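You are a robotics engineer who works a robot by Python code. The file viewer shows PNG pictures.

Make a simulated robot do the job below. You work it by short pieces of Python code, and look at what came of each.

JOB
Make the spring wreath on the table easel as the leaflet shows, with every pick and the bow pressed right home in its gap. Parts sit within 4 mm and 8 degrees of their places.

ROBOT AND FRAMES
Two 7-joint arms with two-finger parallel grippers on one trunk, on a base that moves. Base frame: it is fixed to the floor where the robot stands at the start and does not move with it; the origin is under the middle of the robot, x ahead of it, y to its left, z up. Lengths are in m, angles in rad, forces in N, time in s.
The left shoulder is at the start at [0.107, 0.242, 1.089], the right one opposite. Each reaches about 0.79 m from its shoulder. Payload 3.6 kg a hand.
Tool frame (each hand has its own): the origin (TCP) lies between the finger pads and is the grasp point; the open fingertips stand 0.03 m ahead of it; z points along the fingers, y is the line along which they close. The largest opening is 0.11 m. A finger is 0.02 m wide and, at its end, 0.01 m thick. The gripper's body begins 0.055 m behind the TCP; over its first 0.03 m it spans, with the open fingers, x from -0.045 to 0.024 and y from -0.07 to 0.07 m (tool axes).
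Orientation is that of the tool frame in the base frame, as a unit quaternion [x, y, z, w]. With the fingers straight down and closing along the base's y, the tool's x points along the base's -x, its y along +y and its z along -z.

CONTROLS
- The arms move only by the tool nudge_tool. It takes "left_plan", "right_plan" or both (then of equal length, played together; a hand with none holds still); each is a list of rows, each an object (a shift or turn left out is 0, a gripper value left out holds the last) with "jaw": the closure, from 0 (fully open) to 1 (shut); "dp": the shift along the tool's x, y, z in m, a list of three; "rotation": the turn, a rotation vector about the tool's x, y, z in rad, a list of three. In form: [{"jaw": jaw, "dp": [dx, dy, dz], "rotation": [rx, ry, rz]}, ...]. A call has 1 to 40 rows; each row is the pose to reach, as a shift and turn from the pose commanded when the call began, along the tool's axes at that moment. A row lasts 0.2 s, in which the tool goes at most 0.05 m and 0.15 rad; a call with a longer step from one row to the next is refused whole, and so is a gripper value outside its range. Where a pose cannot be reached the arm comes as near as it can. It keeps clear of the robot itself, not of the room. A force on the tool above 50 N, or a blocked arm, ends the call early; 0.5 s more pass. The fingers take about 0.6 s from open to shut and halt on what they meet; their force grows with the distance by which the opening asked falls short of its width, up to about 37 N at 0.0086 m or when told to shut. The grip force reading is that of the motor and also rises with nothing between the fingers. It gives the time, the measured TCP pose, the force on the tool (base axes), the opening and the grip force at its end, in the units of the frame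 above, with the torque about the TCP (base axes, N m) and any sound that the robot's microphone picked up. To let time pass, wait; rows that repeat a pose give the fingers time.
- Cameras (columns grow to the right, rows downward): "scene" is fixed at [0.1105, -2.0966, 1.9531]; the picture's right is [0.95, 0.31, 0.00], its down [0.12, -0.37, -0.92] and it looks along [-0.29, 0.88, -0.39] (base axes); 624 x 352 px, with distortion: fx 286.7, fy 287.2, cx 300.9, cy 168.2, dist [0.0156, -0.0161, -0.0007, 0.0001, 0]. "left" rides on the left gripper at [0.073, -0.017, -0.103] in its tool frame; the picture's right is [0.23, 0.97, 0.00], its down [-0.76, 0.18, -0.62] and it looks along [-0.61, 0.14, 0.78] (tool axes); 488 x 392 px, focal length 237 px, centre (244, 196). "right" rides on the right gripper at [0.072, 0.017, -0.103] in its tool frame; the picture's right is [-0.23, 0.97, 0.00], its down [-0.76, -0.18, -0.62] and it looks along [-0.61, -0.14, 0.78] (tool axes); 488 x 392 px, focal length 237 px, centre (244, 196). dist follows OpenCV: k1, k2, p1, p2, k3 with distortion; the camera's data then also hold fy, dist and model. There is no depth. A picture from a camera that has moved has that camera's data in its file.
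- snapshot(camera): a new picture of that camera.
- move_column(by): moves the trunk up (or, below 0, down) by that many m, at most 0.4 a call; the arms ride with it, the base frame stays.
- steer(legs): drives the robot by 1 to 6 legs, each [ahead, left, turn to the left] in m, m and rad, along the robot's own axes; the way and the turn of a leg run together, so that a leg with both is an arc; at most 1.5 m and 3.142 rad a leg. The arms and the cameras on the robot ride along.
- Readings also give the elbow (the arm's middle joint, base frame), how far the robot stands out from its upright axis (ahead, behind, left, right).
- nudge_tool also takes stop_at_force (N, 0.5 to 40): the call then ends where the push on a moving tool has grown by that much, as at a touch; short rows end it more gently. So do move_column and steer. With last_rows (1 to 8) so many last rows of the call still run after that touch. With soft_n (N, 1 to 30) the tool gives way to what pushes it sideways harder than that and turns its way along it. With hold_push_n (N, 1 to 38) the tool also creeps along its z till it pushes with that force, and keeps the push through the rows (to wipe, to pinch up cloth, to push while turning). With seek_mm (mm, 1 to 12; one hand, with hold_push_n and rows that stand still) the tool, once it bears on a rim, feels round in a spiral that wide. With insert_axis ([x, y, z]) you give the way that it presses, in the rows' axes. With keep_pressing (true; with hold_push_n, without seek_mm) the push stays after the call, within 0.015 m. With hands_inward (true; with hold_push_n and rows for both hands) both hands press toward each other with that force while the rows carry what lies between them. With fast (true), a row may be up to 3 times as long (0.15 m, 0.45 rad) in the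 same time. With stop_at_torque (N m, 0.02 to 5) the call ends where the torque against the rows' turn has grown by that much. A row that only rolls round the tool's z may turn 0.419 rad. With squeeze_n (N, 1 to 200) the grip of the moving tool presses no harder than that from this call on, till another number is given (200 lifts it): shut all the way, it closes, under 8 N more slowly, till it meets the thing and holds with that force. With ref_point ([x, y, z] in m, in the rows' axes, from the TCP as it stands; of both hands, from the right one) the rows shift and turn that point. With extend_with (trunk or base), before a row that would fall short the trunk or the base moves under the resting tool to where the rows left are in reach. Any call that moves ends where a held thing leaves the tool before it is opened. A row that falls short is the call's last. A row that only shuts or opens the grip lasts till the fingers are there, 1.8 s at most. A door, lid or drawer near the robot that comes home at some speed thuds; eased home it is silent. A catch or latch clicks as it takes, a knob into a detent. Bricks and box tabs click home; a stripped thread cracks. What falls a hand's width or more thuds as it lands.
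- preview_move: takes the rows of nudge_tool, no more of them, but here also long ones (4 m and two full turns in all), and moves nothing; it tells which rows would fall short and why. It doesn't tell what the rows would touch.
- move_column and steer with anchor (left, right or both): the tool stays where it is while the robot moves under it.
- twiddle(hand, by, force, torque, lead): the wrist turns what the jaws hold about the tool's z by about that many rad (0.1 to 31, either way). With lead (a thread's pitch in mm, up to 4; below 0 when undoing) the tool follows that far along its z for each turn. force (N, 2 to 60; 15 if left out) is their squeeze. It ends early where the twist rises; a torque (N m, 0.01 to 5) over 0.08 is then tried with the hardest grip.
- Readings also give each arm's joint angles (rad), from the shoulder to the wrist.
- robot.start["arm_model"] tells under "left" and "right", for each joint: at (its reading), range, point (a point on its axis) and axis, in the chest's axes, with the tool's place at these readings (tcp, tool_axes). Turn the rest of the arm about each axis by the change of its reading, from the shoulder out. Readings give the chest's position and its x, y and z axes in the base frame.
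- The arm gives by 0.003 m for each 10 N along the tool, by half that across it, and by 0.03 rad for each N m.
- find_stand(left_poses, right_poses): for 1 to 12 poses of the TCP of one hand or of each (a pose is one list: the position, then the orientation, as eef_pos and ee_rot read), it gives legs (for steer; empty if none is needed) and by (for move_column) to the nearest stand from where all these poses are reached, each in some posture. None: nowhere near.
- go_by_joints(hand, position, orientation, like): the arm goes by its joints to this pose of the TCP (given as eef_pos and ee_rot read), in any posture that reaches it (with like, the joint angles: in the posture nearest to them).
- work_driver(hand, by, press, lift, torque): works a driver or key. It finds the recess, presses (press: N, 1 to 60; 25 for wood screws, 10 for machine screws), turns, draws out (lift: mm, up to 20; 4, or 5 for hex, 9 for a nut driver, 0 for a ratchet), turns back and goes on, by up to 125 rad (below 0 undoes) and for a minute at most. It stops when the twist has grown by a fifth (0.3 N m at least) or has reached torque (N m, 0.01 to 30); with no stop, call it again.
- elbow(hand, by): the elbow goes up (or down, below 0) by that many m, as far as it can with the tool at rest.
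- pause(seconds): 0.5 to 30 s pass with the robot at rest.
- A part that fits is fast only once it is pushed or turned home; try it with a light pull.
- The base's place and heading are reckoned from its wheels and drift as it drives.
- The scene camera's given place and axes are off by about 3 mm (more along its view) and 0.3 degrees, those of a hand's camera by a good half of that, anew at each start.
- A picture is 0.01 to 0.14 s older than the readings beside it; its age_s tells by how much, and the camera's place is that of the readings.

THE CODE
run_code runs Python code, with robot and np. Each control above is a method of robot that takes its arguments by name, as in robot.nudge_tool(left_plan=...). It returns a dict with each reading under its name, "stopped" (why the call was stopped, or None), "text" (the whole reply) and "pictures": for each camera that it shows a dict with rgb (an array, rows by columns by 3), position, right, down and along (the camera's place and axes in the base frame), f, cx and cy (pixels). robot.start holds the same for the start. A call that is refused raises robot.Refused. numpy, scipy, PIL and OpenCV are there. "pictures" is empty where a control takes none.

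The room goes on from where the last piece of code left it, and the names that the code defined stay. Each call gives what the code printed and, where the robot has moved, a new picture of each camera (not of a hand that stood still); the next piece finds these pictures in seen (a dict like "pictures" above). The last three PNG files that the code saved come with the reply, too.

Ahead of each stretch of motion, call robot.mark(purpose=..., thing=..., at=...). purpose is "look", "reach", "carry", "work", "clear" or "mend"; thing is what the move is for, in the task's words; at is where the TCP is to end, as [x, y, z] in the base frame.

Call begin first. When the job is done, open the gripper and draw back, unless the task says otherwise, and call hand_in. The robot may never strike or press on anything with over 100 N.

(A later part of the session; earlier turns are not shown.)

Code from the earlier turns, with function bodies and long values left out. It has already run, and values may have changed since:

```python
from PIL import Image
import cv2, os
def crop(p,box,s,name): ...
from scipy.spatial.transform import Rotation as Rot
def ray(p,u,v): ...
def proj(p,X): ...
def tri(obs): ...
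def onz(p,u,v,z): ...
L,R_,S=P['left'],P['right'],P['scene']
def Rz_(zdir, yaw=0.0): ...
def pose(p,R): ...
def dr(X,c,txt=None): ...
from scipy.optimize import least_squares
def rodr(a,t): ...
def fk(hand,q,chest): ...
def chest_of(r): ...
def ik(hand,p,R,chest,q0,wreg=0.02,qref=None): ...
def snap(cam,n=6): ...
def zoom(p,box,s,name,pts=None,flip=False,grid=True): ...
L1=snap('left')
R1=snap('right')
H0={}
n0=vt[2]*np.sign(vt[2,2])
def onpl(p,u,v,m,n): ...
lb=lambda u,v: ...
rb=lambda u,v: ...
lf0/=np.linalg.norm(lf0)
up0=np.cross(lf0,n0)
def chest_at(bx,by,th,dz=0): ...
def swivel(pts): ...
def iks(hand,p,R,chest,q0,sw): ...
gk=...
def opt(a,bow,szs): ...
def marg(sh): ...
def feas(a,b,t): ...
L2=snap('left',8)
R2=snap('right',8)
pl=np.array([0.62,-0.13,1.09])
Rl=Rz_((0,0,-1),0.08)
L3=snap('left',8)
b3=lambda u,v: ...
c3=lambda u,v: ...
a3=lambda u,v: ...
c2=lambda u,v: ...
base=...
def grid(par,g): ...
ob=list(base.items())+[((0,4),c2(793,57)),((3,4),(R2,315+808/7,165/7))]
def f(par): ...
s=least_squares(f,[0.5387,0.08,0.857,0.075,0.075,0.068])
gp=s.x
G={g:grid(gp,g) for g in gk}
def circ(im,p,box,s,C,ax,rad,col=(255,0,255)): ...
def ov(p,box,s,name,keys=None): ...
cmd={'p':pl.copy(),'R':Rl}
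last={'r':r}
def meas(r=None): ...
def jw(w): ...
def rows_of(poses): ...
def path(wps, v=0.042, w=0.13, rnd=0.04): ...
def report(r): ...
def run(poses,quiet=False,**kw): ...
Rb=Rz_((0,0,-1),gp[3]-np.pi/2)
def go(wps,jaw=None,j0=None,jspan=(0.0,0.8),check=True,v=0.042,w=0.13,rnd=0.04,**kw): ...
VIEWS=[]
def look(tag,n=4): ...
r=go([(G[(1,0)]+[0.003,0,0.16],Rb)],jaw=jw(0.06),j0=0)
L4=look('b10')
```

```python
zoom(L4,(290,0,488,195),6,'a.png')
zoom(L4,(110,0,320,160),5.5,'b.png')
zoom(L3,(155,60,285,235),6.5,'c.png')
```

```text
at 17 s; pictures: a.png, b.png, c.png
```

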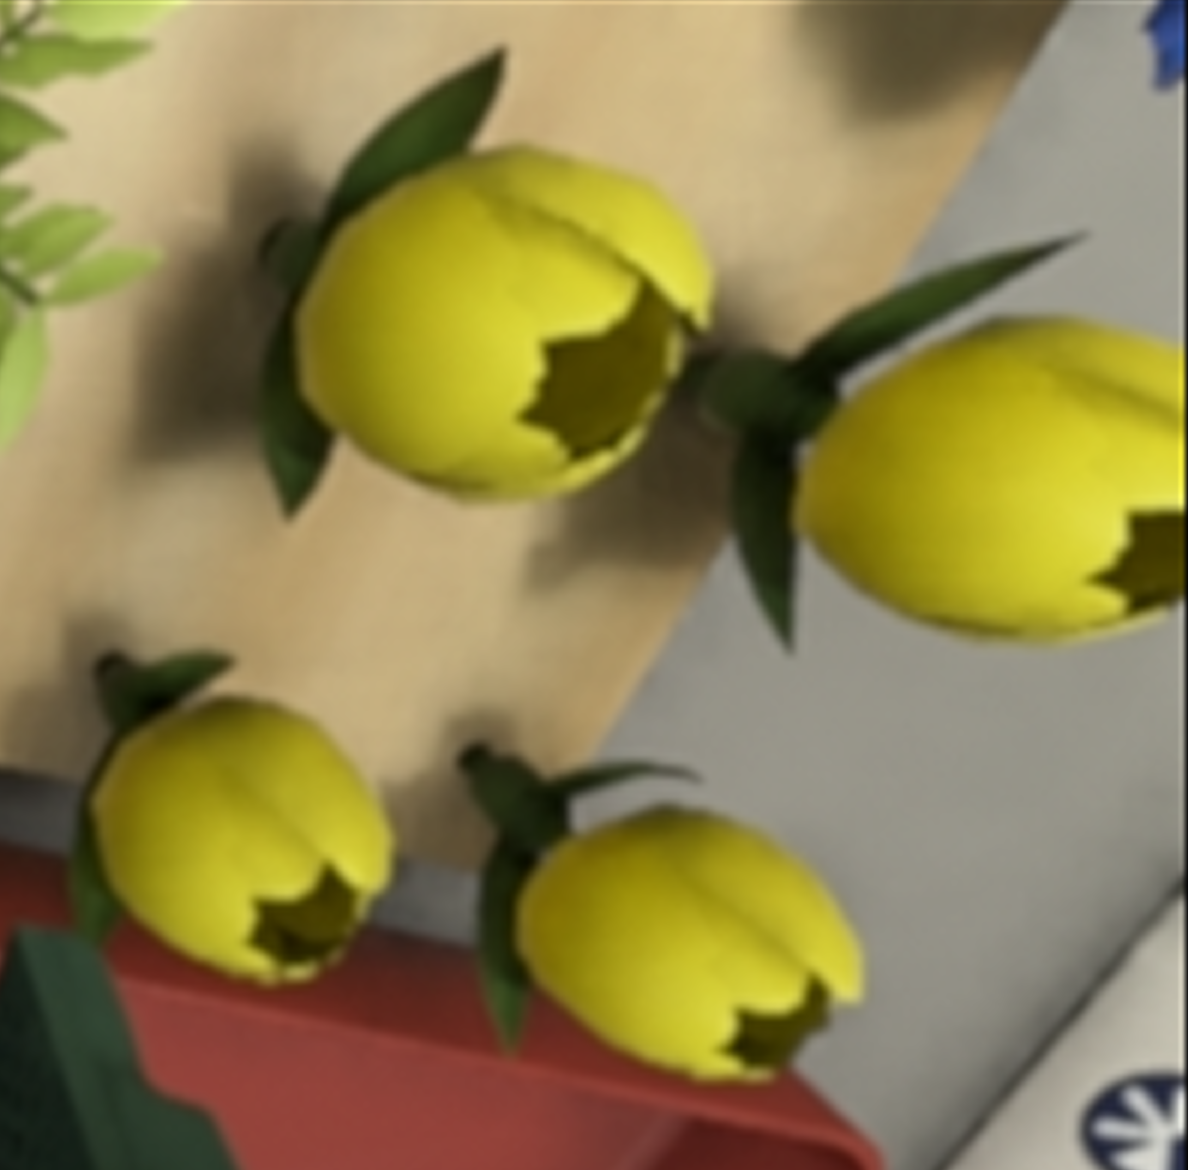

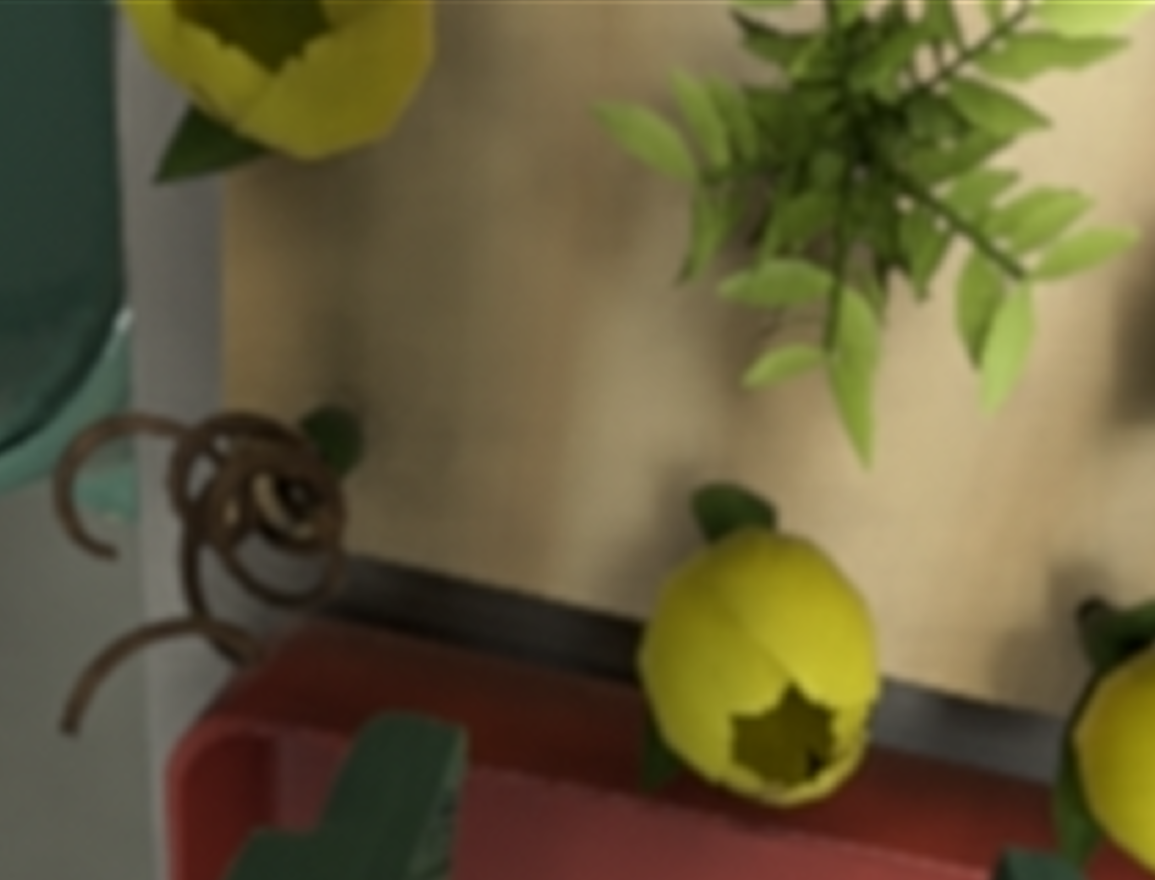

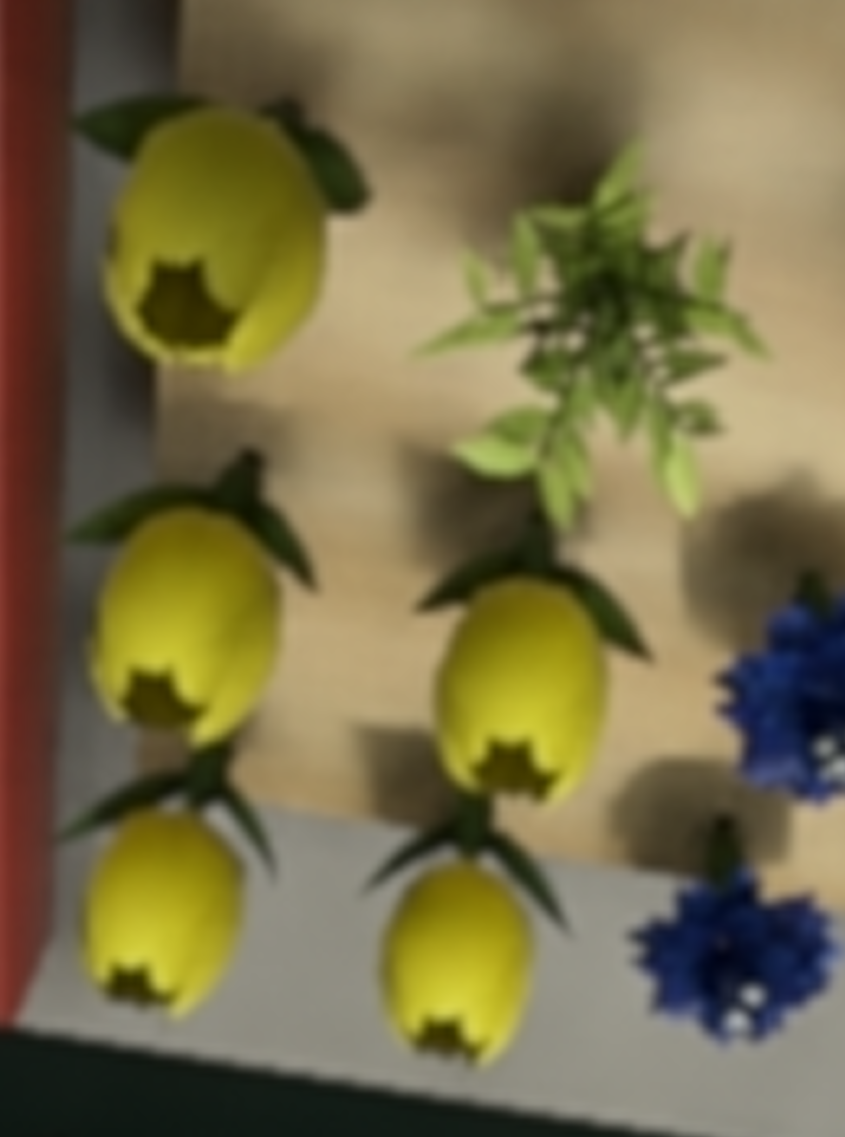

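```python
CAL=np.zeros(6)  # shift and turn in camera axes
def cor(p,cal=None,extra=None):
    cal=CAL if cal is None else cal
    if extra is not None: cal=cal+extra
    Rc=np.array([p['right'],p['down'],p['along']]).T
    q=dict(p); q['position']=np.array(p['position'])+Rc@cal[:3]; R2_=Rc@Rot.from_rotvec(cal[3:]).as_matrix()
    q['right'],q['down'],q['along']=R2_.T; return q
a4=lambda u,v:(L4,290+u/6,v/6); b4=lambda u,v:(L4,110+u/5.5,v/5.5); d3=lambda u,v:(L3,155+u/6.5,60+v/6.5)
F={'21+':[a4(504,46),d3(654,660)],'21-':[a4(289,521),d3(416,610)],'31+':[a4(1088,233),d3(571,935)],'31-':[a4(792,655),d3(364,891)],
 '20+':[a4(236,660),d3(317,592)],'30+':[a4(704,779),d3(276,879)],'30-':[a4(511,1054),d3(57,840)],'01-':[b4(154,183),a3(640,52)],'f1':[b4(868,472),d3(412,355)],
 't21':[a4(605,368),d3(515,772),c2(264,550)],'t10':[b4(783,738),d3(187,305),c2(98,350)],'t20':[a4(308,918),d3(160,703),c2(110,546)],'t30':[a4(778,1028),d3(135,988),c2(121,708)]}
for k,o in F.items(): print(k,*tri(o))
ob=list(base.items())+[((0,4),c2(793,57)),((2,0),a4(110,664)),((3,0),a4(472,757))]
fk_=list(F)
def f(x):
    cal=x[:6]; par=x[6:12]; Xs=x[12:].reshape(-1,3); o=[cal[:3]/0.0017*0.3,cal[3:]/0.003*0.3]
    for k,v in ob: o.append(proj(cor(v[0],cal),grid(par,k))-v[1:])
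    for k,X in zip(fk_,Xs):
        for v in F[k]: o.append((proj(cor(v[0],cal),X)-v[1:])*(0.5 if k[0]=='t' else 1))
    return np.concatenate(o)
s=least_squares(f,np.r_[np.zeros(6),gp,np.concatenate([tri(F[k])[0] for k in fk_])],x_scale=1e-3)
print(s.x[:6]*1e3,s.x[6:12],np.round(s.fun,1)); cov=np.linalg.inv(s.jac.T@s.jac)*0.3**2; print(np.sqrt(np.diag(cov))[:12]*1e3)
CAL=s.x[:6].copy(); gp=s.x[6:12].copy(); G={g:grid(gp,g) for g in gk}
Rg=Rot.from_euler('z',gp[3])
for k,X in zip(fk_,s.x[12:].reshape(-1,3)):
    d=[c for c in k if c.isdigit()]
    if len(d)==2: print(k,np.round(Rg.inv().apply(X-G[(int(d[0]),int(d[1]))])*1e3,1))
```

```text
21+ [ 0.6958 -0.0879  0.9227] [array([0.1, 1. ]), array([ 0.4, -0.2])]
21- [ 0.6982 -0.1372  0.9252] [array([0.1, 0.1]), array([ 0.1, -0.1])]
31+ [ 0.7789 -0.08    0.913 ] [array([0.2, 0.1]), array([ 0.1, -0.1])]
31- [ 0.7727 -0.1314  0.924 ] [array([-0.8, -0.5]), array([-0.1,  0.5])]
20+ [ 0.704  -0.1566  0.9181] [array([0.2, 0.2]), array([ 0.1, -0.1])]
30+ [ 0.7796 -0.151   0.9178] [array([-0.1, -0.1]), array([-0. ,  0.1])]
30- [ 0.7784 -0.1991  0.9236] [array([-0., -0.]), array([0., 0.])]
01- [ 0.5483 -0.1488  0.925 ] [array([0.2, 0.5]), array([ 0.3, -0.1])]
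f1 [ 0.6434 -0.15    0.9412] [array([0.1, 0.4]), array([ 0.2, -0.1])]
t21 [ 0.7104 -0.1127  0.9536] [array([-0.9,  4.1]), array([-0. , -0.1]), array([ 0.7, -0.2])]
t10 [ 0.6447 -0.1875  0.943 ] [array([0.4, 0.8]), array([-0.5, -1.5]), array([0.5, 0.4])]
t20 [ 0.7222 -0.1814  0.9419] [array([-0.2,  1.1]), array([-0.7, -1. ]), array([0.6, 0.3])]
t30 [ 0.7945 -0.1752  0.9459] [array([-0.9,  1.4]), array([-0.2, -0.6]), array([0.5, 0.3])]
[-0.927   1.5757  0.2524  0.4505  2.9859  2.4819] [0.5395 0.0811 0.8582 0.0733 0.075  0.0679] [-0.2  0.3  0.   0.   0.3  0.2  0.1 -0.2  0.2  0.3  0.   0.3  0.1 -0.2 -0.  -0.2  0.3  0.4 -0.1  0.2 -0.1 -0.2 -0.3 -0.4  0.2 -0.1 -0.2  0.3  0.1
 -0.1  0.   0.1  0.2 -0.1 -0.  -0.  -0.1  0.1  0.   0.   0.1 -0.1 -0.3 -0.3 -0.2  0.7  0.   0.   0.  -0.1 -0.  -0.  -0.   0.1 -0.  -0.  -0.   0.
 -0.1 -0.2 -0.4  0.1 -0.  -0.  -0.   0.   0.2  0.2  0.3 -0.4  0.1 -0.3  0.1  0.2  0.2 -0.3  0.1  0.3  0.2  0.2  0.1 -0.4  0.2 -0.1  0.2  0.1 -0.
 -0.3  0.  -0.1]
[0.3872 0.9673 1.3881 1.1679 2.0487 2.4632 0.8072 1.167  2.2483 3.3173 0.3674 0.3571]
21+ [-10.7  21.8  75.5]
21- [-11.3 -25.6  76.7]
31+ [-10.9  22.5  72.5]
31- [-15.3 -25.2  77.3]
20+ [-6.8 23.2 69.2]
30+ [-9.7 23.5 70.3]
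30- [-12.9 -23.   74.1]
01- [ -6.6 -26.5  71.6]
t21 [ 5.9 -1.5 96.6]
t10 [ 8.8 -1.2 94.6]
t20 [ 8.7 -0.8 92.8]
t30 [ 8.5 -1.7 91.5]
at 17 s; pictures: none, as the robot has not moved
```

```python
def yblob(p,X):
    im=p['rgb'].astype(float); m=((im[...,0]+im[...,1])/2-im[...,2]>0.62*(im[...,0]+im[...,1])/2)&(im[...,0]>0.8*im[...,1])&(im[...,0]<1.25*im[...,1])&(im[...,0]>25)
    m=cv2.morphologyEx(m.astype(np.uint8),cv2.MORPH_OPEN,np.ones((3,3)))
    n,lab=cv2.connectedComponents(m); u,v=proj(p,X).round().astype(int); l=lab[v,u]
    c=max(cv2.findContours((lab==l).astype(np.uint8),cv2.RETR_EXTERNAL,cv2.CHAIN_APPROX_NONE)[0],key=len)[:,0]
    return c
for g in [(1,0),(2,0),(2,1),(3,0)]:
    cs=[(cor(p),yblob(cor(p),G[g]+[0.005,0,0.07])) for p in (L3,L4)]
    def f(x):
        C=G[g]+x[:3]; Rr=Rot.from_rotvec([x[5],x[6],0]); o=[]
        for p,c in cs:
            for u,v in c[::3]:
                oo,d=ray(p,u,v); sc=np.array([x[3],x[3],x[4]]); a=Rr.inv().apply(oo-C)/sc; b=Rr.inv().apply(d)/sc; b/=np.linalg.norm(b)
                o.append((np.linalg.norm(a-(a@b)*b)-1)*x[3]*1e3)
        return np.r_[o,x[5]*5,x[6]*5]
    s=least_squares(f,[0.005,0,0.07,0.018,0.027,0,0],loss='soft_l1'); print(g,np.round(s.x[:5]*1e3,1),s.x[5:],np.std(s.fun))
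ov(cor(L4),(290,0,488,195),6,'a.png'); ov(cor(L4),(110,0,320,160),5.5,'b.png')
```

```text
(1, 0) [ 5.1 -0.8 67.3 17.2 37. ] [-0.1031  0.0106] 1.05334127338848
(2, 0) [ 2.5 -0.5 69.2 17.  33.7] [-0.1885  0.0638] 1.115990280810493
(2, 1) [ 0.9 -2.  72.6 16.5 28.9] [-0.0512  0.2312] 1.3703131454629964
(3, 0) [-0.5  0.2 72.5 16.1 26.5] [-0.1384  0.1594] 1.3439691440097263
at 17 s; pictures: a.png, b.png
```

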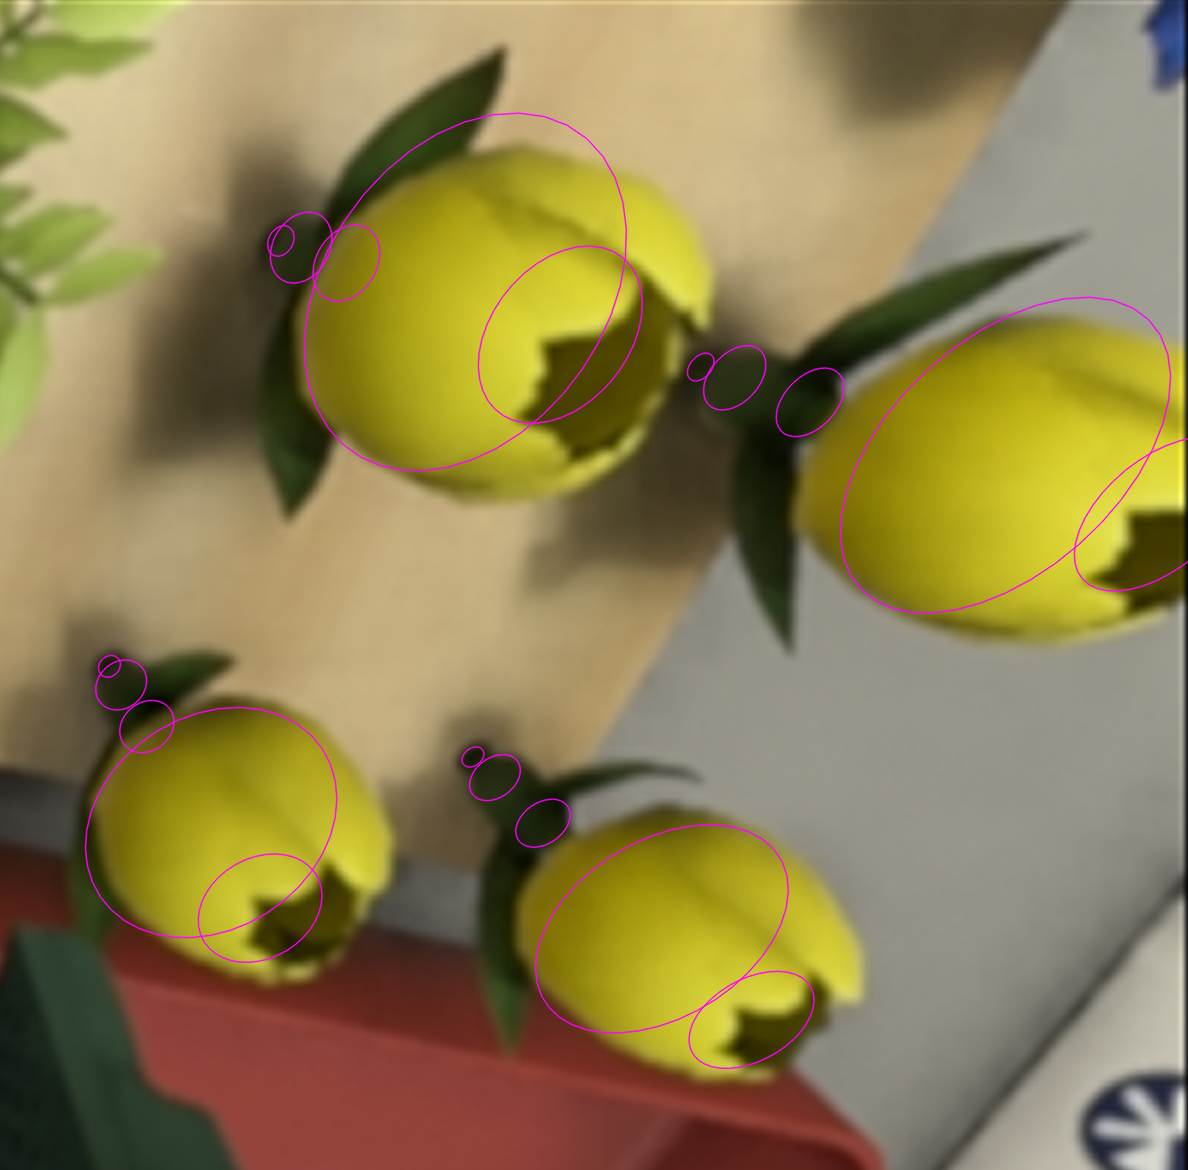

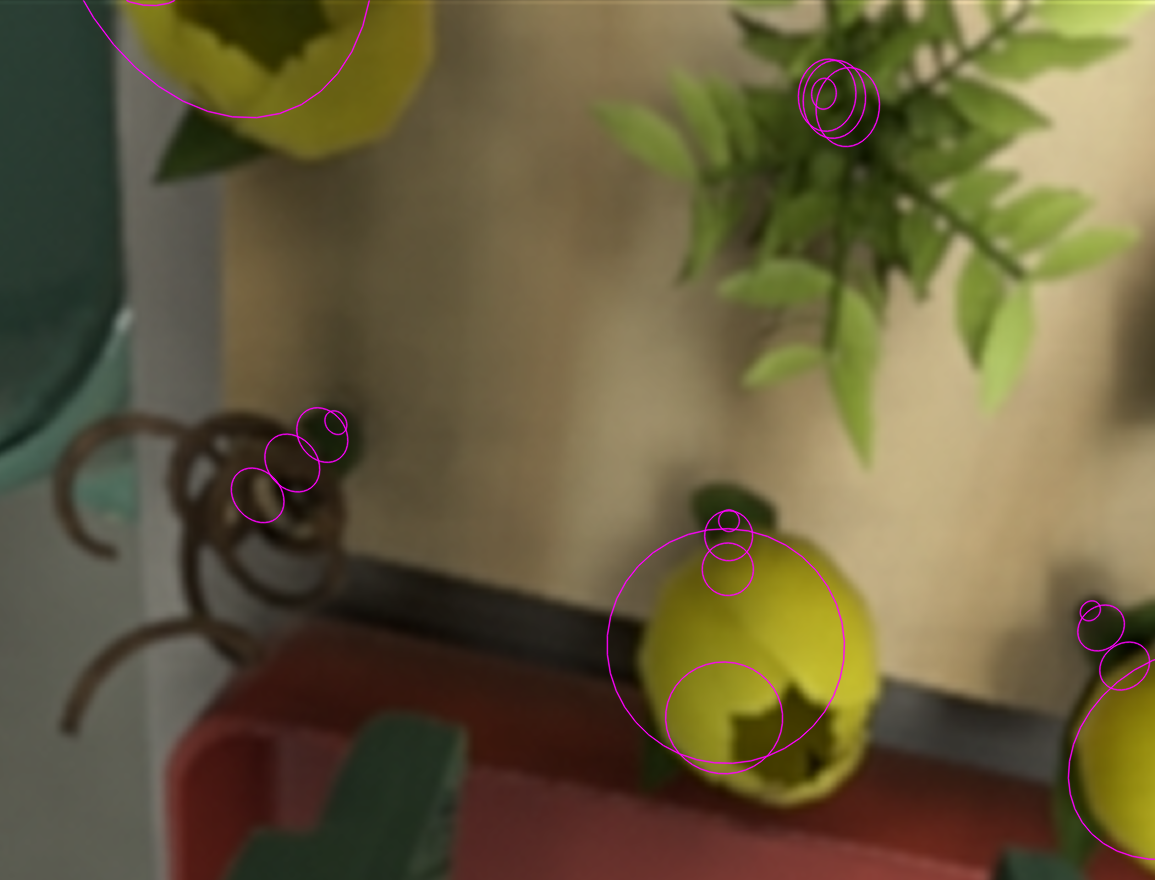

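```python
pg=G[(1,0)]+[0.003,0,0.080]
robot.mark(purpose='reach',thing='yellow tulip pick',at=pg.tolist())
r=go([(pg,Rb)],jaw=jw(0.052),j0=jw(0.06),v=0.03)
L5=look('pre10')
r=run([(pg,Rb,1.0)],squeeze_n=14)
L6=look('g10')
a=zoom(L5,(160,60,340,240),3.3,None); b=zoom(L6,(160,60,340,240),3.3,None); Image.fromarray(np.hstack([a,b])).save('a.png')
```

```text
t 18.1 stop: None p [ 0.6375 -0.1847  0.9374] err mm [ 0.3 -0.5 -0.8] rot [0.    0.    0.001] F [0.4, -0.8, -0.2] Tq [0.02, -0.01, -0.01] w 0.0516 g 0.1 q [ 0.66  0.44 -1.2   1.75  1.38 -1.95  0.42] el [0.54 0.08 1.14]
   >> left joints allow a turn about the tool's z of: [3.491, -2.967]
t 20.5 stop: None p [ 0.636  -0.1845  0.9376] err mm [-1.2 -0.3 -0.6] rot [-0.002  0.007  0.002] F [-2.2, 0.5, 1.1] Tq [0.01, 0.16, -0.02] w 0.035 g 11.0 q [ 0.67  0.44 -1.2   1.74  1.38 -1.95  0.42] el [0.54 0.08 1.14]
   >> left joints allow a turn about the tool's z of: [3.491, -2.967]
at 20 s; pictures: scene, left, a.png
```

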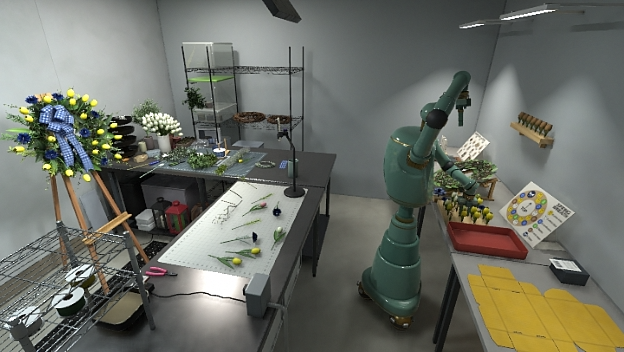

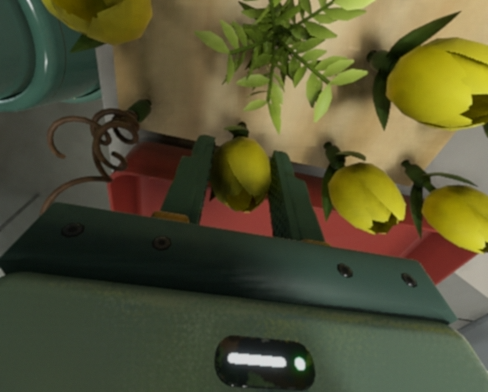

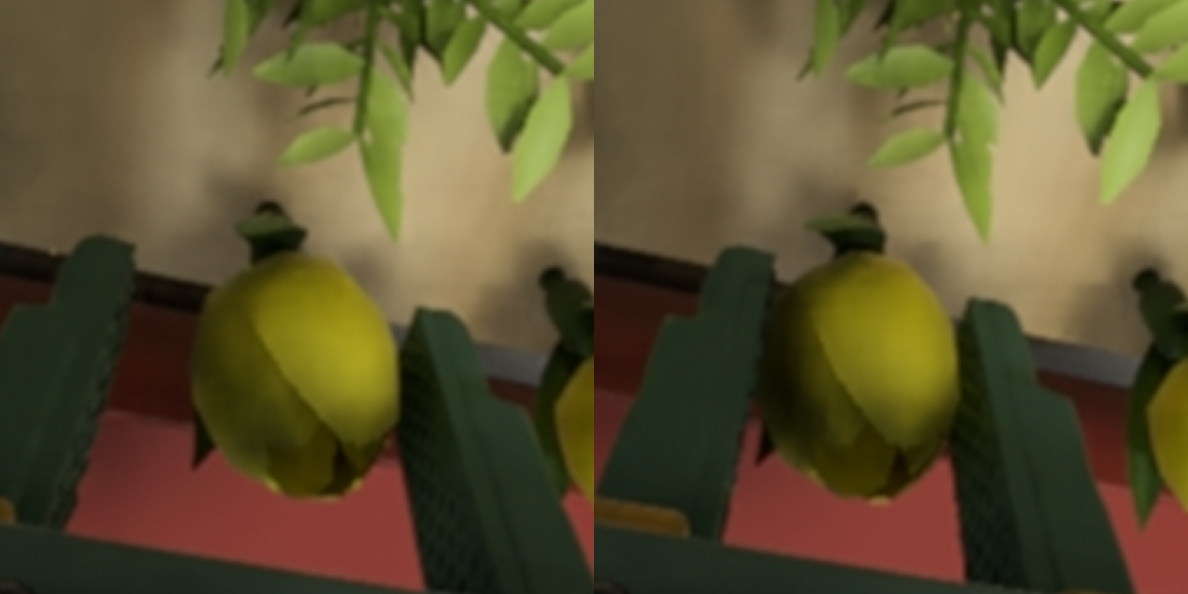

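```python
robot.mark(purpose='carry',thing='yellow tulip pick',at=(H0['O6']+0.08*n0).tolist())
p1=G[(1,0)]+[0.001,0,0.12]; p2=G[(1,0)]+[0.001,0,0.245]
r=go([(p1,Rb),(p2,Rb)],v=0.03)
L7=look('up10')
def toolpts(p,pts): return {k:p['tcp']+p['R'].apply(v) for k,v in pts.items()}
zoom(cor(L7),(190,80,300,220),8,'a.png',pts=toolpts(L7,{z:np.array([0,0,z]) for z in (0.0,0.03,0.06,0.08,0.1,0.12)}))
```

```text
t 22.7 stop: None p [ 0.6356 -0.1845  1.1043] err mm [ 0.4 -0.3  1.1] rot [-0.001 -0.001  0.002] F [0.2, -0.5, 0.7] Tq [-0.01, 0.03, -0.05] w 0.0332 g 10.6 q [ 1.07  0.52 -1.25  2.05  2.   -2.27  0.89] el [0.6  0.1  1.24]
   >> left joints allow a turn about the tool's z of: [4.189, -2.269]
at 23 s; pictures: scene, left, a.png
```

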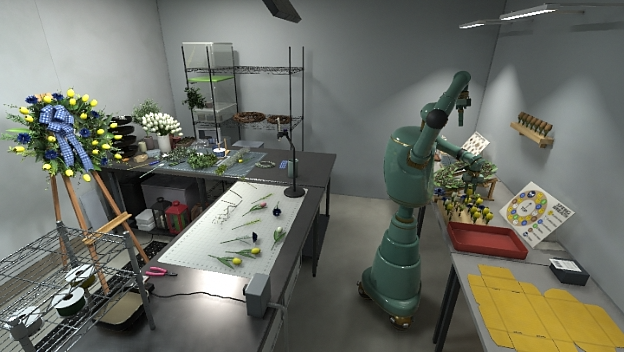

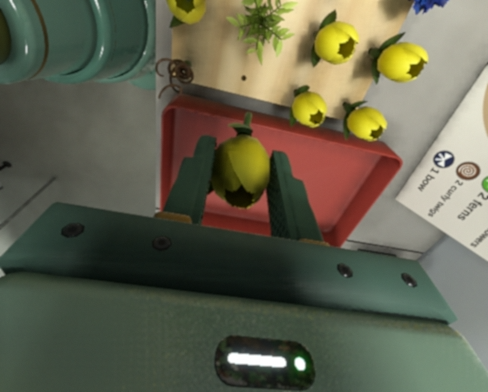

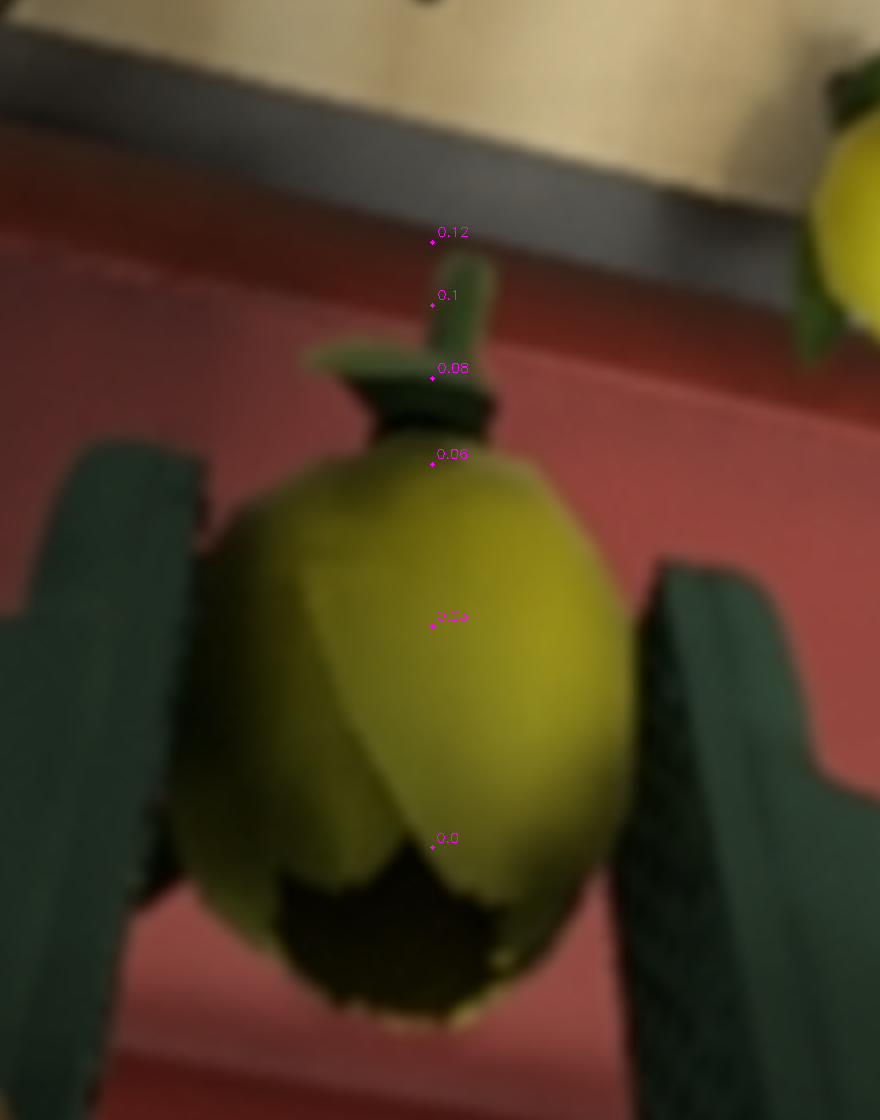

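```python
def toolcam(p):
    # camera in the tool frame, from the arm's nominal mount and my correction
    return TC
Rt=[];pt=[]
for v in VIEWS:
    c=cor(v); Rt.append(v['R'].inv().as_matrix()@np.array([c['right'],c['down'],c['along']]).T); pt.append(v['R'].inv().apply(c['position']-v['tcp']))
print(np.array(pt)); print(Rt[0],Rt[-1])
def mkTC():
    global TC
    Rt=[];pt=[]
    for v in VIEWS:
        c=cor(v); Rt.append(v['R'].inv().as_matrix()@np.array([c['right'],c['down'],c['along']]).T); pt.append(v['R'].inv().apply(c['position']-v['tcp']))
    Rm=Rot.from_matrix(np.array(Rt)).mean().as_matrix()
    TC=dict(position=np.mean(pt,0),right=Rm[:,0],down=Rm[:,1],along=Rm[:,2],f=236.9,cx=244.,cy=196.)
mkTC()
def gam(p,g=0.55): q=dict(p); q['rgb']=(255*(p['rgb']/255.)**g).astype(np.uint8); return q
def onx(u,v,x=0.0): return onpl(TC,u,v,np.array([x,0,0]),np.array([1.,0,0]))
for u,v in [(466,275),(455,345),(433,425),(385,960),(400,690)]: print(onx(190+u/8,80+v/8))
a=zoom(gam(L6),(225,105,265,150),14,None); b=zoom(gam(L7),(225,105,265,150),14,None); Image.fromarray(np.hstack([a,b])).save('a.png')
R3=snap('right',8); print(proj(R3,L7['tcp']+[0,0,-0.1])); print('hole',onz(cor(L7),243.5,78,gp[2]),G[(1,0)])
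zoom(gam(L7),(233,68,253,88),25,'b.png',pts=[proj(cor(L7),G[(1,0)])])
```

```text
[[ 0.072  -0.0161 -0.1047]
 [ 0.0722 -0.0181 -0.1051]
 [ 0.0718 -0.0166 -0.1061]
 [ 0.0738 -0.0173 -0.1036]]
[[ 0.2266 -0.7628 -0.6057]
 [ 0.974   0.1751  0.1437]
 [-0.0035 -0.6225  0.7826]] [[ 0.2287 -0.7605 -0.6078]
 [ 0.9735  0.1787  0.1426]
 [ 0.0001 -0.6244  0.7812]]
[0.     0.0046 0.1084]
[0.     0.003  0.0868]
[0.     0.0006 0.0655]
[ 0.     -0.0027 -0.0152]
[ 0.     -0.0021  0.0166]
[348.438   35.4282]
hole [ 0.6351 -0.1846  0.8582] [ 0.6342 -0.1842  0.8582]
at 23 s; pictures: a.png, b.png
```

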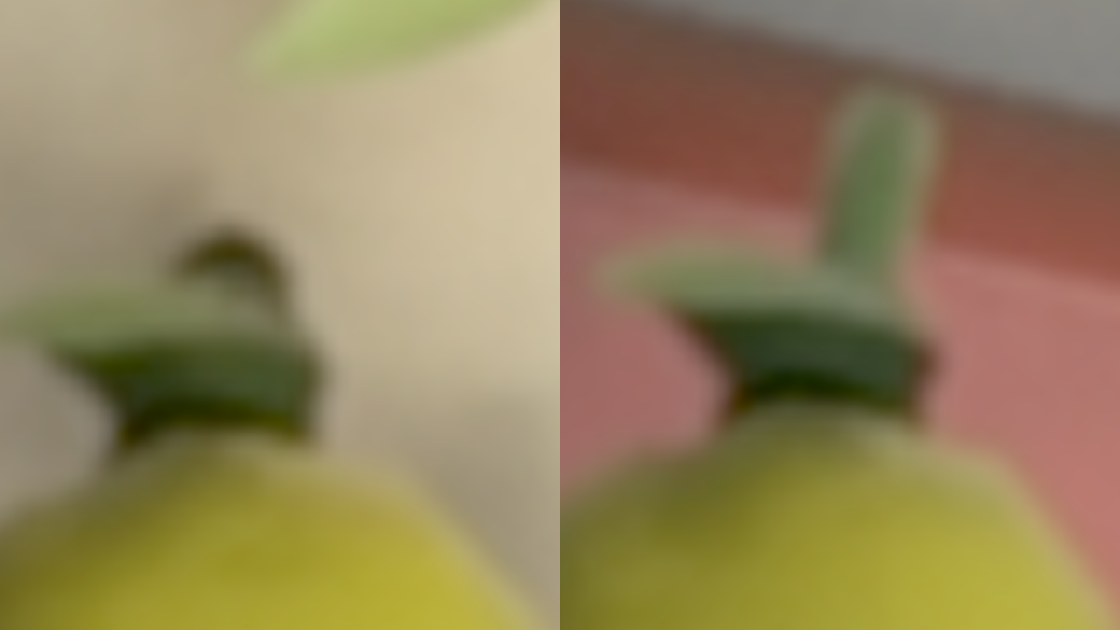

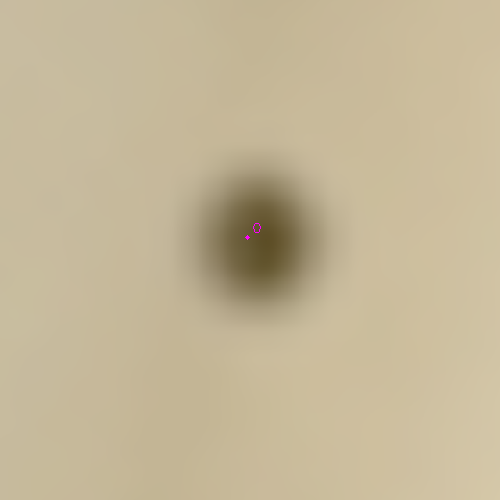

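```python
for i in range(3):
    s_=robot.snapshot(camera='left'); p=s_['pictures']['left']; print(s_.keys(),s_['text'][:200],p['position'],p['along'])
print(last['r']['pictures'].keys(), {k:v for k,v in last['r']['pictures'].get('left',{}).items() if k!='rgb'})
print({k:v for k,v in seen['left'].items() if k!='rgb'})
for v in VIEWS:
    print(v['R'].inv().apply(v['position']-v['tcp']), (v['R'].inv().as_matrix()@np.array([v['right'],v['down'],v['along']]).T)[:,2])
for nm,pp,rr in [('start',L,robot.start)]:
    R__=Rot.from_quat(rr['left_ee_rot']); print(R__.inv().apply(pp['position']-rr['left_eef_pos']),R__.inv().apply(pp['along']))
```

```text
dict_keys(['stopped', 'text', 'taken', 'pictures']) taken [ 0.6129 -0.1105  1.207 ] [ 0.1878 -0.5972 -0.7798]
dict_keys(['stopped', 'text', 'taken', 'pictures']) taken [ 0.6129 -0.1105  1.207 ] [ 0.1878 -0.5972 -0.7798]
dict_keys(['stopped', 'text', 'taken', 'pictures']) taken [ 0.6129 -0.1105  1.207 ] [ 0.1878 -0.5972 -0.7798]
dict_keys([]) {}
{'position': array([ 0.6129, -0.1105,  1.207 ]), 'right': array([ 0.9528,  0.3037, -0.003 ]), 'down': array([ 0.2386, -0.7424,  0.6261]), 'along': array([ 0.1878, -0.5972, -0.7798]), 'f': 236.9, 'cx': 244.0, 'cy': 196.0, 'age_s': 0.109}
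[ 0.0736 -0.0155 -0.1039] [-0.6067  0.1409  0.7823]
[ 0.0738 -0.0175 -0.1043] [-0.605   0.1431  0.7833]
[ 0.0734 -0.016  -0.1053] [-0.606   0.1427  0.7825]
[ 0.0754 -0.0167 -0.1028] [-0.6088  0.1398  0.7809]
[ 0.0734 -0.0149 -0.1049] [-0.6059  0.1421  0.7827]
at 23 s; pictures: none, as the robot has not moved
```

```python
from scipy import ndimage as ndi
def patch(p,X,n,half=0.022,st=0.00025):
    a=np.cross(lf0,n); a/=np.linalg.norm(a); b=np.cross(n,a)
    t=np.arange(-half,half+1e-9,st); A,B=np.meshgrid(t,t,indexing='ij')
    uv=proj(p,X-A[...,None]*a-B[...,None]*b).astype(np.float32)
    return cv2.remap(p['rgb'],uv[...,0],uv[...,1],cv2.INTER_CUBIC),a,b,t
RIN,ROUT=0.0045,0.009
def ring(p,X,n=None,search=0.008):
    n=n0 if n is None else n
    uv=proj(p,X)
    if not(4<uv[0]<484 and 4<uv[1]<388): return None
    im,a,b,t=patch(p,X,n,half=search+0.012); f=im.astype(np.float32)
    wv=f[...,2]*0.6+f[...,0]*0.8-f[...,1]*0.4
    tt=np.arange(-0.012,0.012+1e-9,0.00025); rr=np.hypot(*np.meshgrid(tt,tt))
    px=np.linalg.norm(X-p['position'])/237
    T=ndi.gaussian_filter(((rr>RIN)&(rr<ROUT)).astype(np.float32),0.8*px/0.00025)
    c=cv2.matchTemplate(wv,T,cv2.TM_CCOEFF_NORMED); i,j=np.unravel_index(c.argmax(),c.shape)
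    Xn=X-(t[i+len(tt)//2])*a-(t[j+len(tt)//2])*b
    return proj(p,Xn),float(c.max()),Xn
H={}
for k,X in H0.items():
    o=ring(cor(L2),X+[0.005,-0.003,0]); H[k]=o[2]; print(k,np.round((o[2]-X)*1e3,1),round(o[1],2))
dm=np.median([H[k]-H0[k] for k in H],0); print(dm)
```

```text
O0 [11.3  0.1  3. ] 0.93
I0 [10.  -0.8  2.4] 0.91
O3 [8.1 0.5 1.6] 0.94
I3 [8.1 1.  1.6] 0.91
O4 [8.1 1.  1.6] 0.86
I4 [7.5 2.  1.4] 0.91
O5 [7.  2.7 1.2] 0.87
I5 [8.  1.5 1.6] 0.85
O6 [8.1 3.1 1.7] 0.79
I6 [6.9 3.2 1.2] 0.8
O7 [8.8 3.1 2. ] 0.75
I7 [10.   2.   2.5] 0.85
I8 [10.4  0.8  2.6] 0.88
O9 [9.9 1.2 2.4] 0.82
bow [11.3  0.6  3. ] 0.94
O1 [ 8.6 -0.4  1.8] 0.93
I1 [ 7.9 -0.2  1.5] 0.94
O2 [ 7.3 -1.3  1.2] 0.89
I2 [ 8.  -1.   1.5] 0.95
O8 [8.6 2.3 1.9] 0.65
[0.0081 0.001  0.0016]
at 23 s; pictures: none, as the robot has not moved
```

```python
def tilt(d):
    d=np.array(d,float); d/=np.linalg.norm(d); ax=np.cross([0,0,1],d); s=np.linalg.norm(ax)
    return Rot.from_rotvec(ax/s*np.arcsin(s)) if s>1e-9 else Rot.identity()
def tool_for(X,h,n,yaw,t,d):
    R=Rz_(-n,yaw)*tilt(d).inv(); return X+h*n-R.apply(t),R
tip=np.array([0,0.0046,0.1084]); dr_=np.array([0,0.08,1.0])
ph,Rh=tool_for(H['O6'],0.04,n0,0.0,tip,dr_)
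mid=(np.array([0.64,0.12,1.13]),Rz_((0.2,0,-1),-0.75))
w2=tool_for(H['O6']+0.04*up0-0.05*lf0,0.08,n0,-0.1,tip,dr_)
robot.mark(purpose='carry',thing='yellow tulip pick',at=tool_for(H['O6'],-0.03,n0,0.0,tip,dr_)[0].tolist())
r=go([mid,w2,(ph,Rh)])
L8=look('hO6')
zoom(cor(L8),(130,20,370,220),5,'a.png',pts=H)
```

```text
t 27.3 stop: None p [0.4806 0.4464 1.055 ] err mm [-1.1  0.7  0.5] rot [ 0.001  0.004 -0.001] F [0.4, -0.2, -0.5] Tq [-0.02, -0.01, 0.01] w 0.0332 g 11.2 q [ 1.34  2.17 -2.03  1.53  2.45 -0.73 -0.78] el [0.23 0.3  1.4 ]
   >> left joints allow a turn about the tool's z of: [2.618, -4.014]
at 27 s; pictures: scene, left, a.png
```

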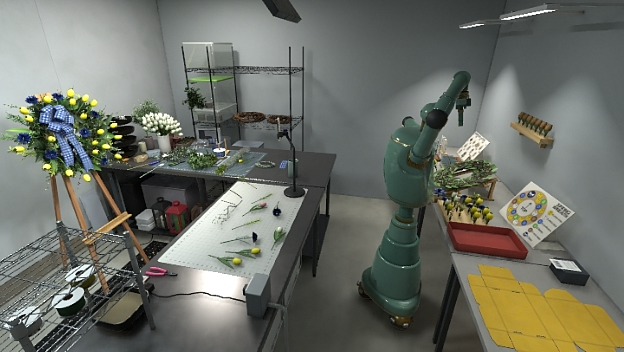

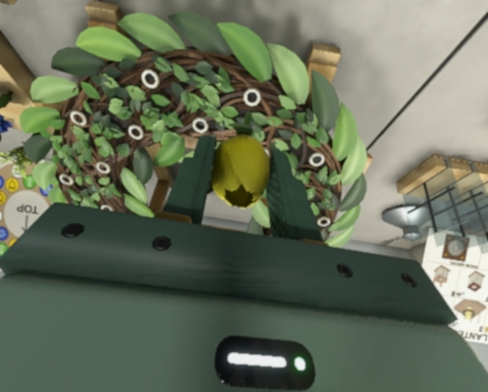

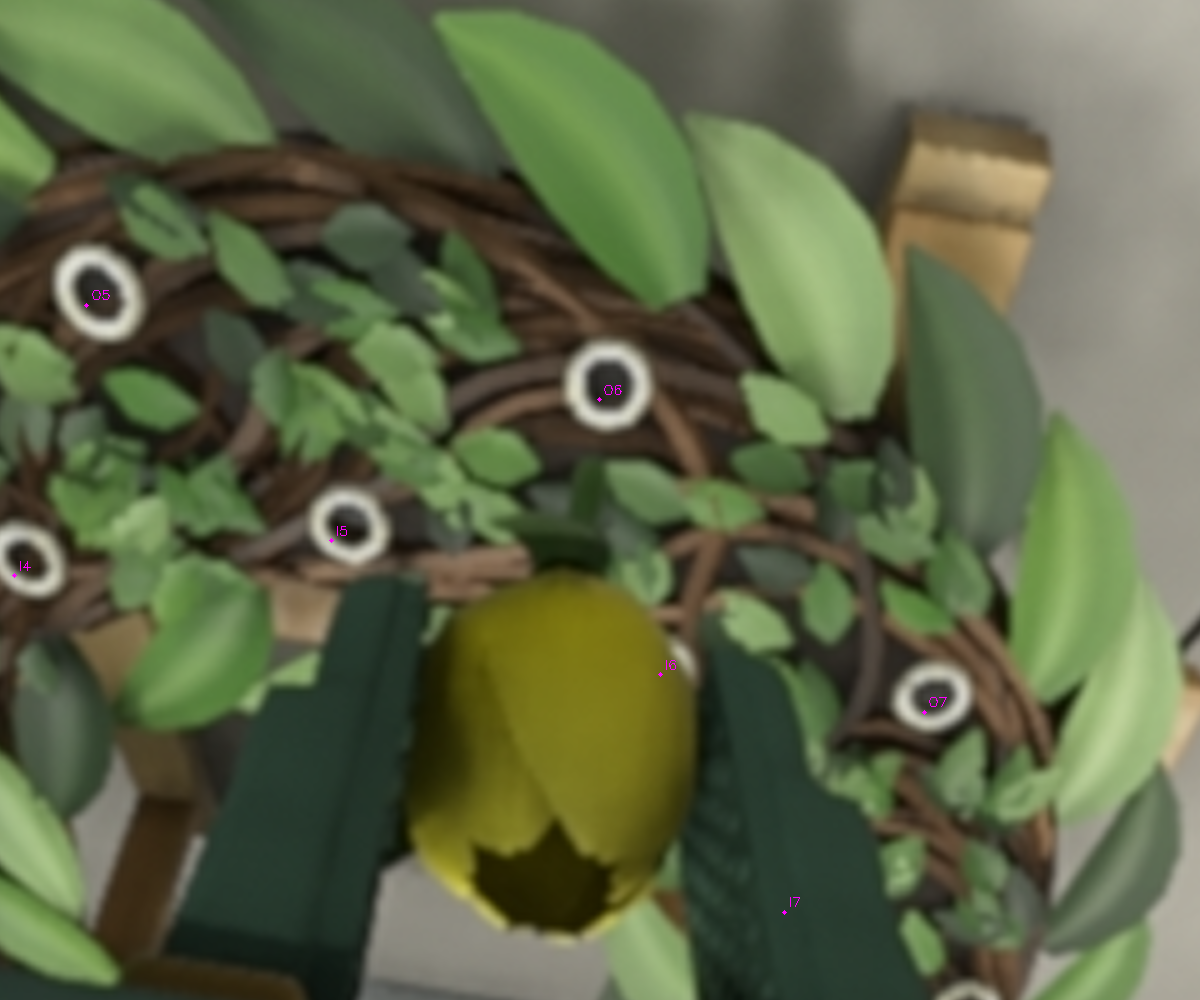

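```python
RIN,ROUT=0.006,0.0098
OBS=[]  # (view, key, uv)
def addobs(p,keys=None,thr=0.75,search=0.007,show=True,Hs=None,vw=None):
    Hs=Hs or H; out={}
    for k in (keys or Hs):
        o=ring(vw or cor(p),Hs[k],search=search)
        if o and o[1]>thr: OBS.append((p,k,o[0])); out[k]=round(o[1],2)
    if show: print(out)
for p,fr,cm in [(L,0,'l'),(R_,0,'r'),(L1,0,'l'),(R1,0,'r'),(L2,1,'l'),(L3,1,'l'),(L8,1,'l')]: p['frame']=fr; p['cam']=cm
for p in (L,R_,L1,R1): addobs(p,Hs=H0,vw=p,thr=0.72)
for p in (L2,L3,L8): addobs(p,thr=0.72)
FR={0:np.zeros(3),1:np.zeros(3)}; CUR=1; CALR=np.zeros(6)
def BA(verbose=True):
    global CAL,CALR,gp,G,n0,up0,lf0
    vs=[]
    for p,_,_ in OBS:
        if not any(p is v for v in vs): vs.append(p)
    vi=[[p is v for v in vs].index(True) for p,_,_ in OBS]; ks=list(H); frs=[f for f in FR if f!=CUR]
    def unpack(x):
        i=12; Hx=x[i:i+60].reshape(20,3); i+=60; pl_=x[i:i+3]; i+=3; fr=x[i:i+3*len(frs)].reshape(-1,3); i+=3*len(frs); return x[:6],x[6:12],Hx,pl_,fr,x[i:].reshape(-1,6)
    byv=[([ks.index(k) for (p,k,uv),j in zip(OBS,vi) if j==i],np.array([uv for (p,k,uv),j in zip(OBS,vi) if j==i])) for i in range(len(vs))]
    def f(x):
        cl,cr,Hx,pl_,fr,ex=unpack(x); o=[]
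        for i,v in enumerate(vs):
            X=Hx[byv[i][0]]
            if v.get('frame',CUR)!=CUR:
                t=fr[frs.index(v['frame'])]; X=Rot.from_euler('z',t[2]).apply(X-[0.7,0.4,0])+[0.7+t[0],0.4+t[1],0]
            o.append(((proj(cor(v,cl if v.get('cam','l')=='l' else cr,ex[i]),X)-byv[i][1])/0.2).ravel())
        n=np.array([pl_[0],pl_[1],1]); n/=np.linalg.norm(n)
        o+=[((Hx-[0.7,0.4,1.0])@n-pl_[2])/0.001,(cl[:3]-CAL0[:3])/[0.0006,0.001,0.0015],(cl[3:]-CAL0[3:])/0.0022,cr[:3]/0.0017,cr[3:]/0.003,(ex/[4e-4,4e-4,4e-4,1.2e-3,1.2e-3,1.2e-3]).ravel(),fr.ravel()/0.05]
        return np.concatenate(o)
    x0=np.r_[CAL,CALR,np.array([H[k] for k in ks]).ravel(),n0[0]/n0[2],n0[1]/n0[2],0,np.ravel([FR[f] for f in frs]),np.zeros(6*len(vs))]
    s=least_squares(f,x0,x_scale=1e-3,loss='soft_l1',f_scale=2,max_nfev=25)
    CAL,CALR,Hx,pl_,fr,ex=unpack(s.x.copy())
    for f_,t in zip(frs,fr): FR[f_]=t
    for k,X in zip(ks,Hx): H[k]=X
    n0=np.array([pl_[0],pl_[1],1]); n0/=np.linalg.norm(n0); lf0=np.cross([0,0,1.],-n0); lf0/=np.linalg.norm(lf0); up0=np.cross(lf0,n0)
    e=s.fun[:2*len(OBS)]*0.2
    print('rms px',round(np.sqrt(np.mean(e**2)),3),'max',round(np.abs(e).max(),2),'CAL',np.round(CAL*1e3,2),'n',n0,'tilt',round(np.degrees(np.arccos(n0[2])),2),'frames',FR)
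    if verbose: print('off plane mm',dict(zip(ks,np.round(((Hx-[0.7,0.4,1.0])@n0-pl_[2])*1e3,1).tolist()))); print(np.round(ex*1e3,1))
    return vs,ex
CAL0=CAL.copy()
_=BA()
c=np.mean([H[k] for k in H if k[0]=='O'],0)
print({k:np.round(v,4).tolist() for k,v in H.items()})
ims=[np.hstack([cv2.resize(patch(cor(L8),H[k],n0,half=0.015)[0],None,fx=2,fy=2) for k in ks]) for ks in (['O6','O5','I5','I4','O4'],['I3','O3','O7','O8','I2'])]
Image.fromarray(np.vstack(ims)).save('a.png')
```

```text
{'I3': 0.8, 'O4': 0.83, 'I4': 0.83, 'O5': 0.87, 'I5': 0.86}
{'I3': 0.77, 'O4': 0.83}
{'I0': 0.82, 'O3': 0.79, 'I3': 0.84, 'O4': 0.73, 'I4': 0.79, 'O5': 0.79, 'I5': 0.87, 'O6': 0.84, 'I6': 0.84, 'O7': 0.88, 'I7': 0.81, 'I8': 0.78, 'O9': 0.73, 'bow': 0.79, 'O1': 0.73, 'I1': 0.84, 'I2': 0.82}
{'O0': 0.79, 'I0': 0.85, 'O3': 0.84, 'I3': 0.84, 'O4': 0.8, 'I4': 0.86, 'O5': 0.82, 'I5': 0.82, 'O6': 0.86, 'I6': 0.83, 'O7': 0.81, 'I7': 0.79, 'I8': 0.84, 'bow': 0.88}
{'O0': 0.88, 'I0': 0.9, 'O3': 0.89, 'I3': 0.88, 'O4': 0.89, 'I4': 0.86, 'O5': 0.85, 'I5': 0.88, 'O6': 0.82, 'I6': 0.88, 'O7': 0.83, 'I7': 0.87, 'I8': 0.86, 'O9': 0.82, 'bow': 0.92, 'O1': 0.88, 'I1': 0.9, 'O2': 0.83, 'I2': 0.89}
{'O3': 0.84, 'I1': 0.88, 'I2': 0.85}
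{'O3': 0.83, 'I3': 0.8, 'O4': 0.78, 'I4': 0.79, 'O5': 0.8, 'I5': 0.76, 'O6': 0.8, 'O7': 0.8, 'O8': 0.82}
rms px 0.075 max 0.28 CAL [-0.92  1.3   0.52 -1.02  2.64 -0.46] n [-0.4046 -0.037   0.9137] tilt 23.97 frames {0: array([-0.0022,  0.0009,  0.0026]), 1: array([0., 0., 0.])}
off plane mm {'O0': 0.0, 'I0': -0.4, 'O3': 0.0, 'I3': 0.1, 'O4': 0.2, 'I4': 0.1, 'O5': 0.1, 'I5': -0.3, 'O6': -0.3, 'I6': -0.1, 'O7': 0.1, 'I7': -0.0, 'I8': 0.4, 'O9': 0.2, 'bow': -0.2, 'O1': 0.2, 'I1': -0.1, 'O2': 0.0, 'I2': -0.1, 'O8': 0.0}
[[ 0.   0.  -0.  -0.1  0.1 -0.2]
 [-0.   0.   0.1 -0.1 -0.5  0. ]
 [-0.   0.1 -0.2 -0.9  0.3  0.6]
 [ 0.1  0.1 -0.  -0.2  0.5  0.4]
 [ 0.3 -0.   0.1  0.2  0.9  0.1]
 [-0.2 -0.3  0.2  1.2 -1.2 -0.7]
 [-0.1  0.2 -0.1 -0.8 -0.3 -0.6]]
{'O0': [0.8851, 0.4219, 1.0661], 'I0': [0.8393, 0.3789, 1.0436], 'O3': [0.7041, 0.2203, 0.9777], 'I3': [0.6703, 0.276, 0.9651], 'O4': [0.6124, 0.2571, 0.9389], 'I4': [0.6118, 0.3239, 0.9411], 'O5': [0.5528, 0.3422, 0.9157], 'I5': [0.5855, 0.3982, 0.932], 'O6': [0.5441, 0.4482, 0.9158], 'I6': [0.5993, 0.4754, 0.9415], 'O7': [0.5889, 0.5412, 0.9397], 'I7': [0.6496, 0.5311, 0.9661], 'I8': [0.7197, 0.5476, 0.9982], 'O9': [0.7702, 0.5842, 1.0219], 'bow': [0.8369, 0.5112, 1.0481], 'O1': [0.8659, 0.318, 1.0535], 'I1': [0.8057, 0.3092, 1.0262], 'O2': [0.7985, 0.2427, 1.0204], 'I2': [0.743, 0.2712, 0.9969], 'O8': [0.6729, 0.5918, 0.9789]}
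at 27 s; pictures: a.png
```

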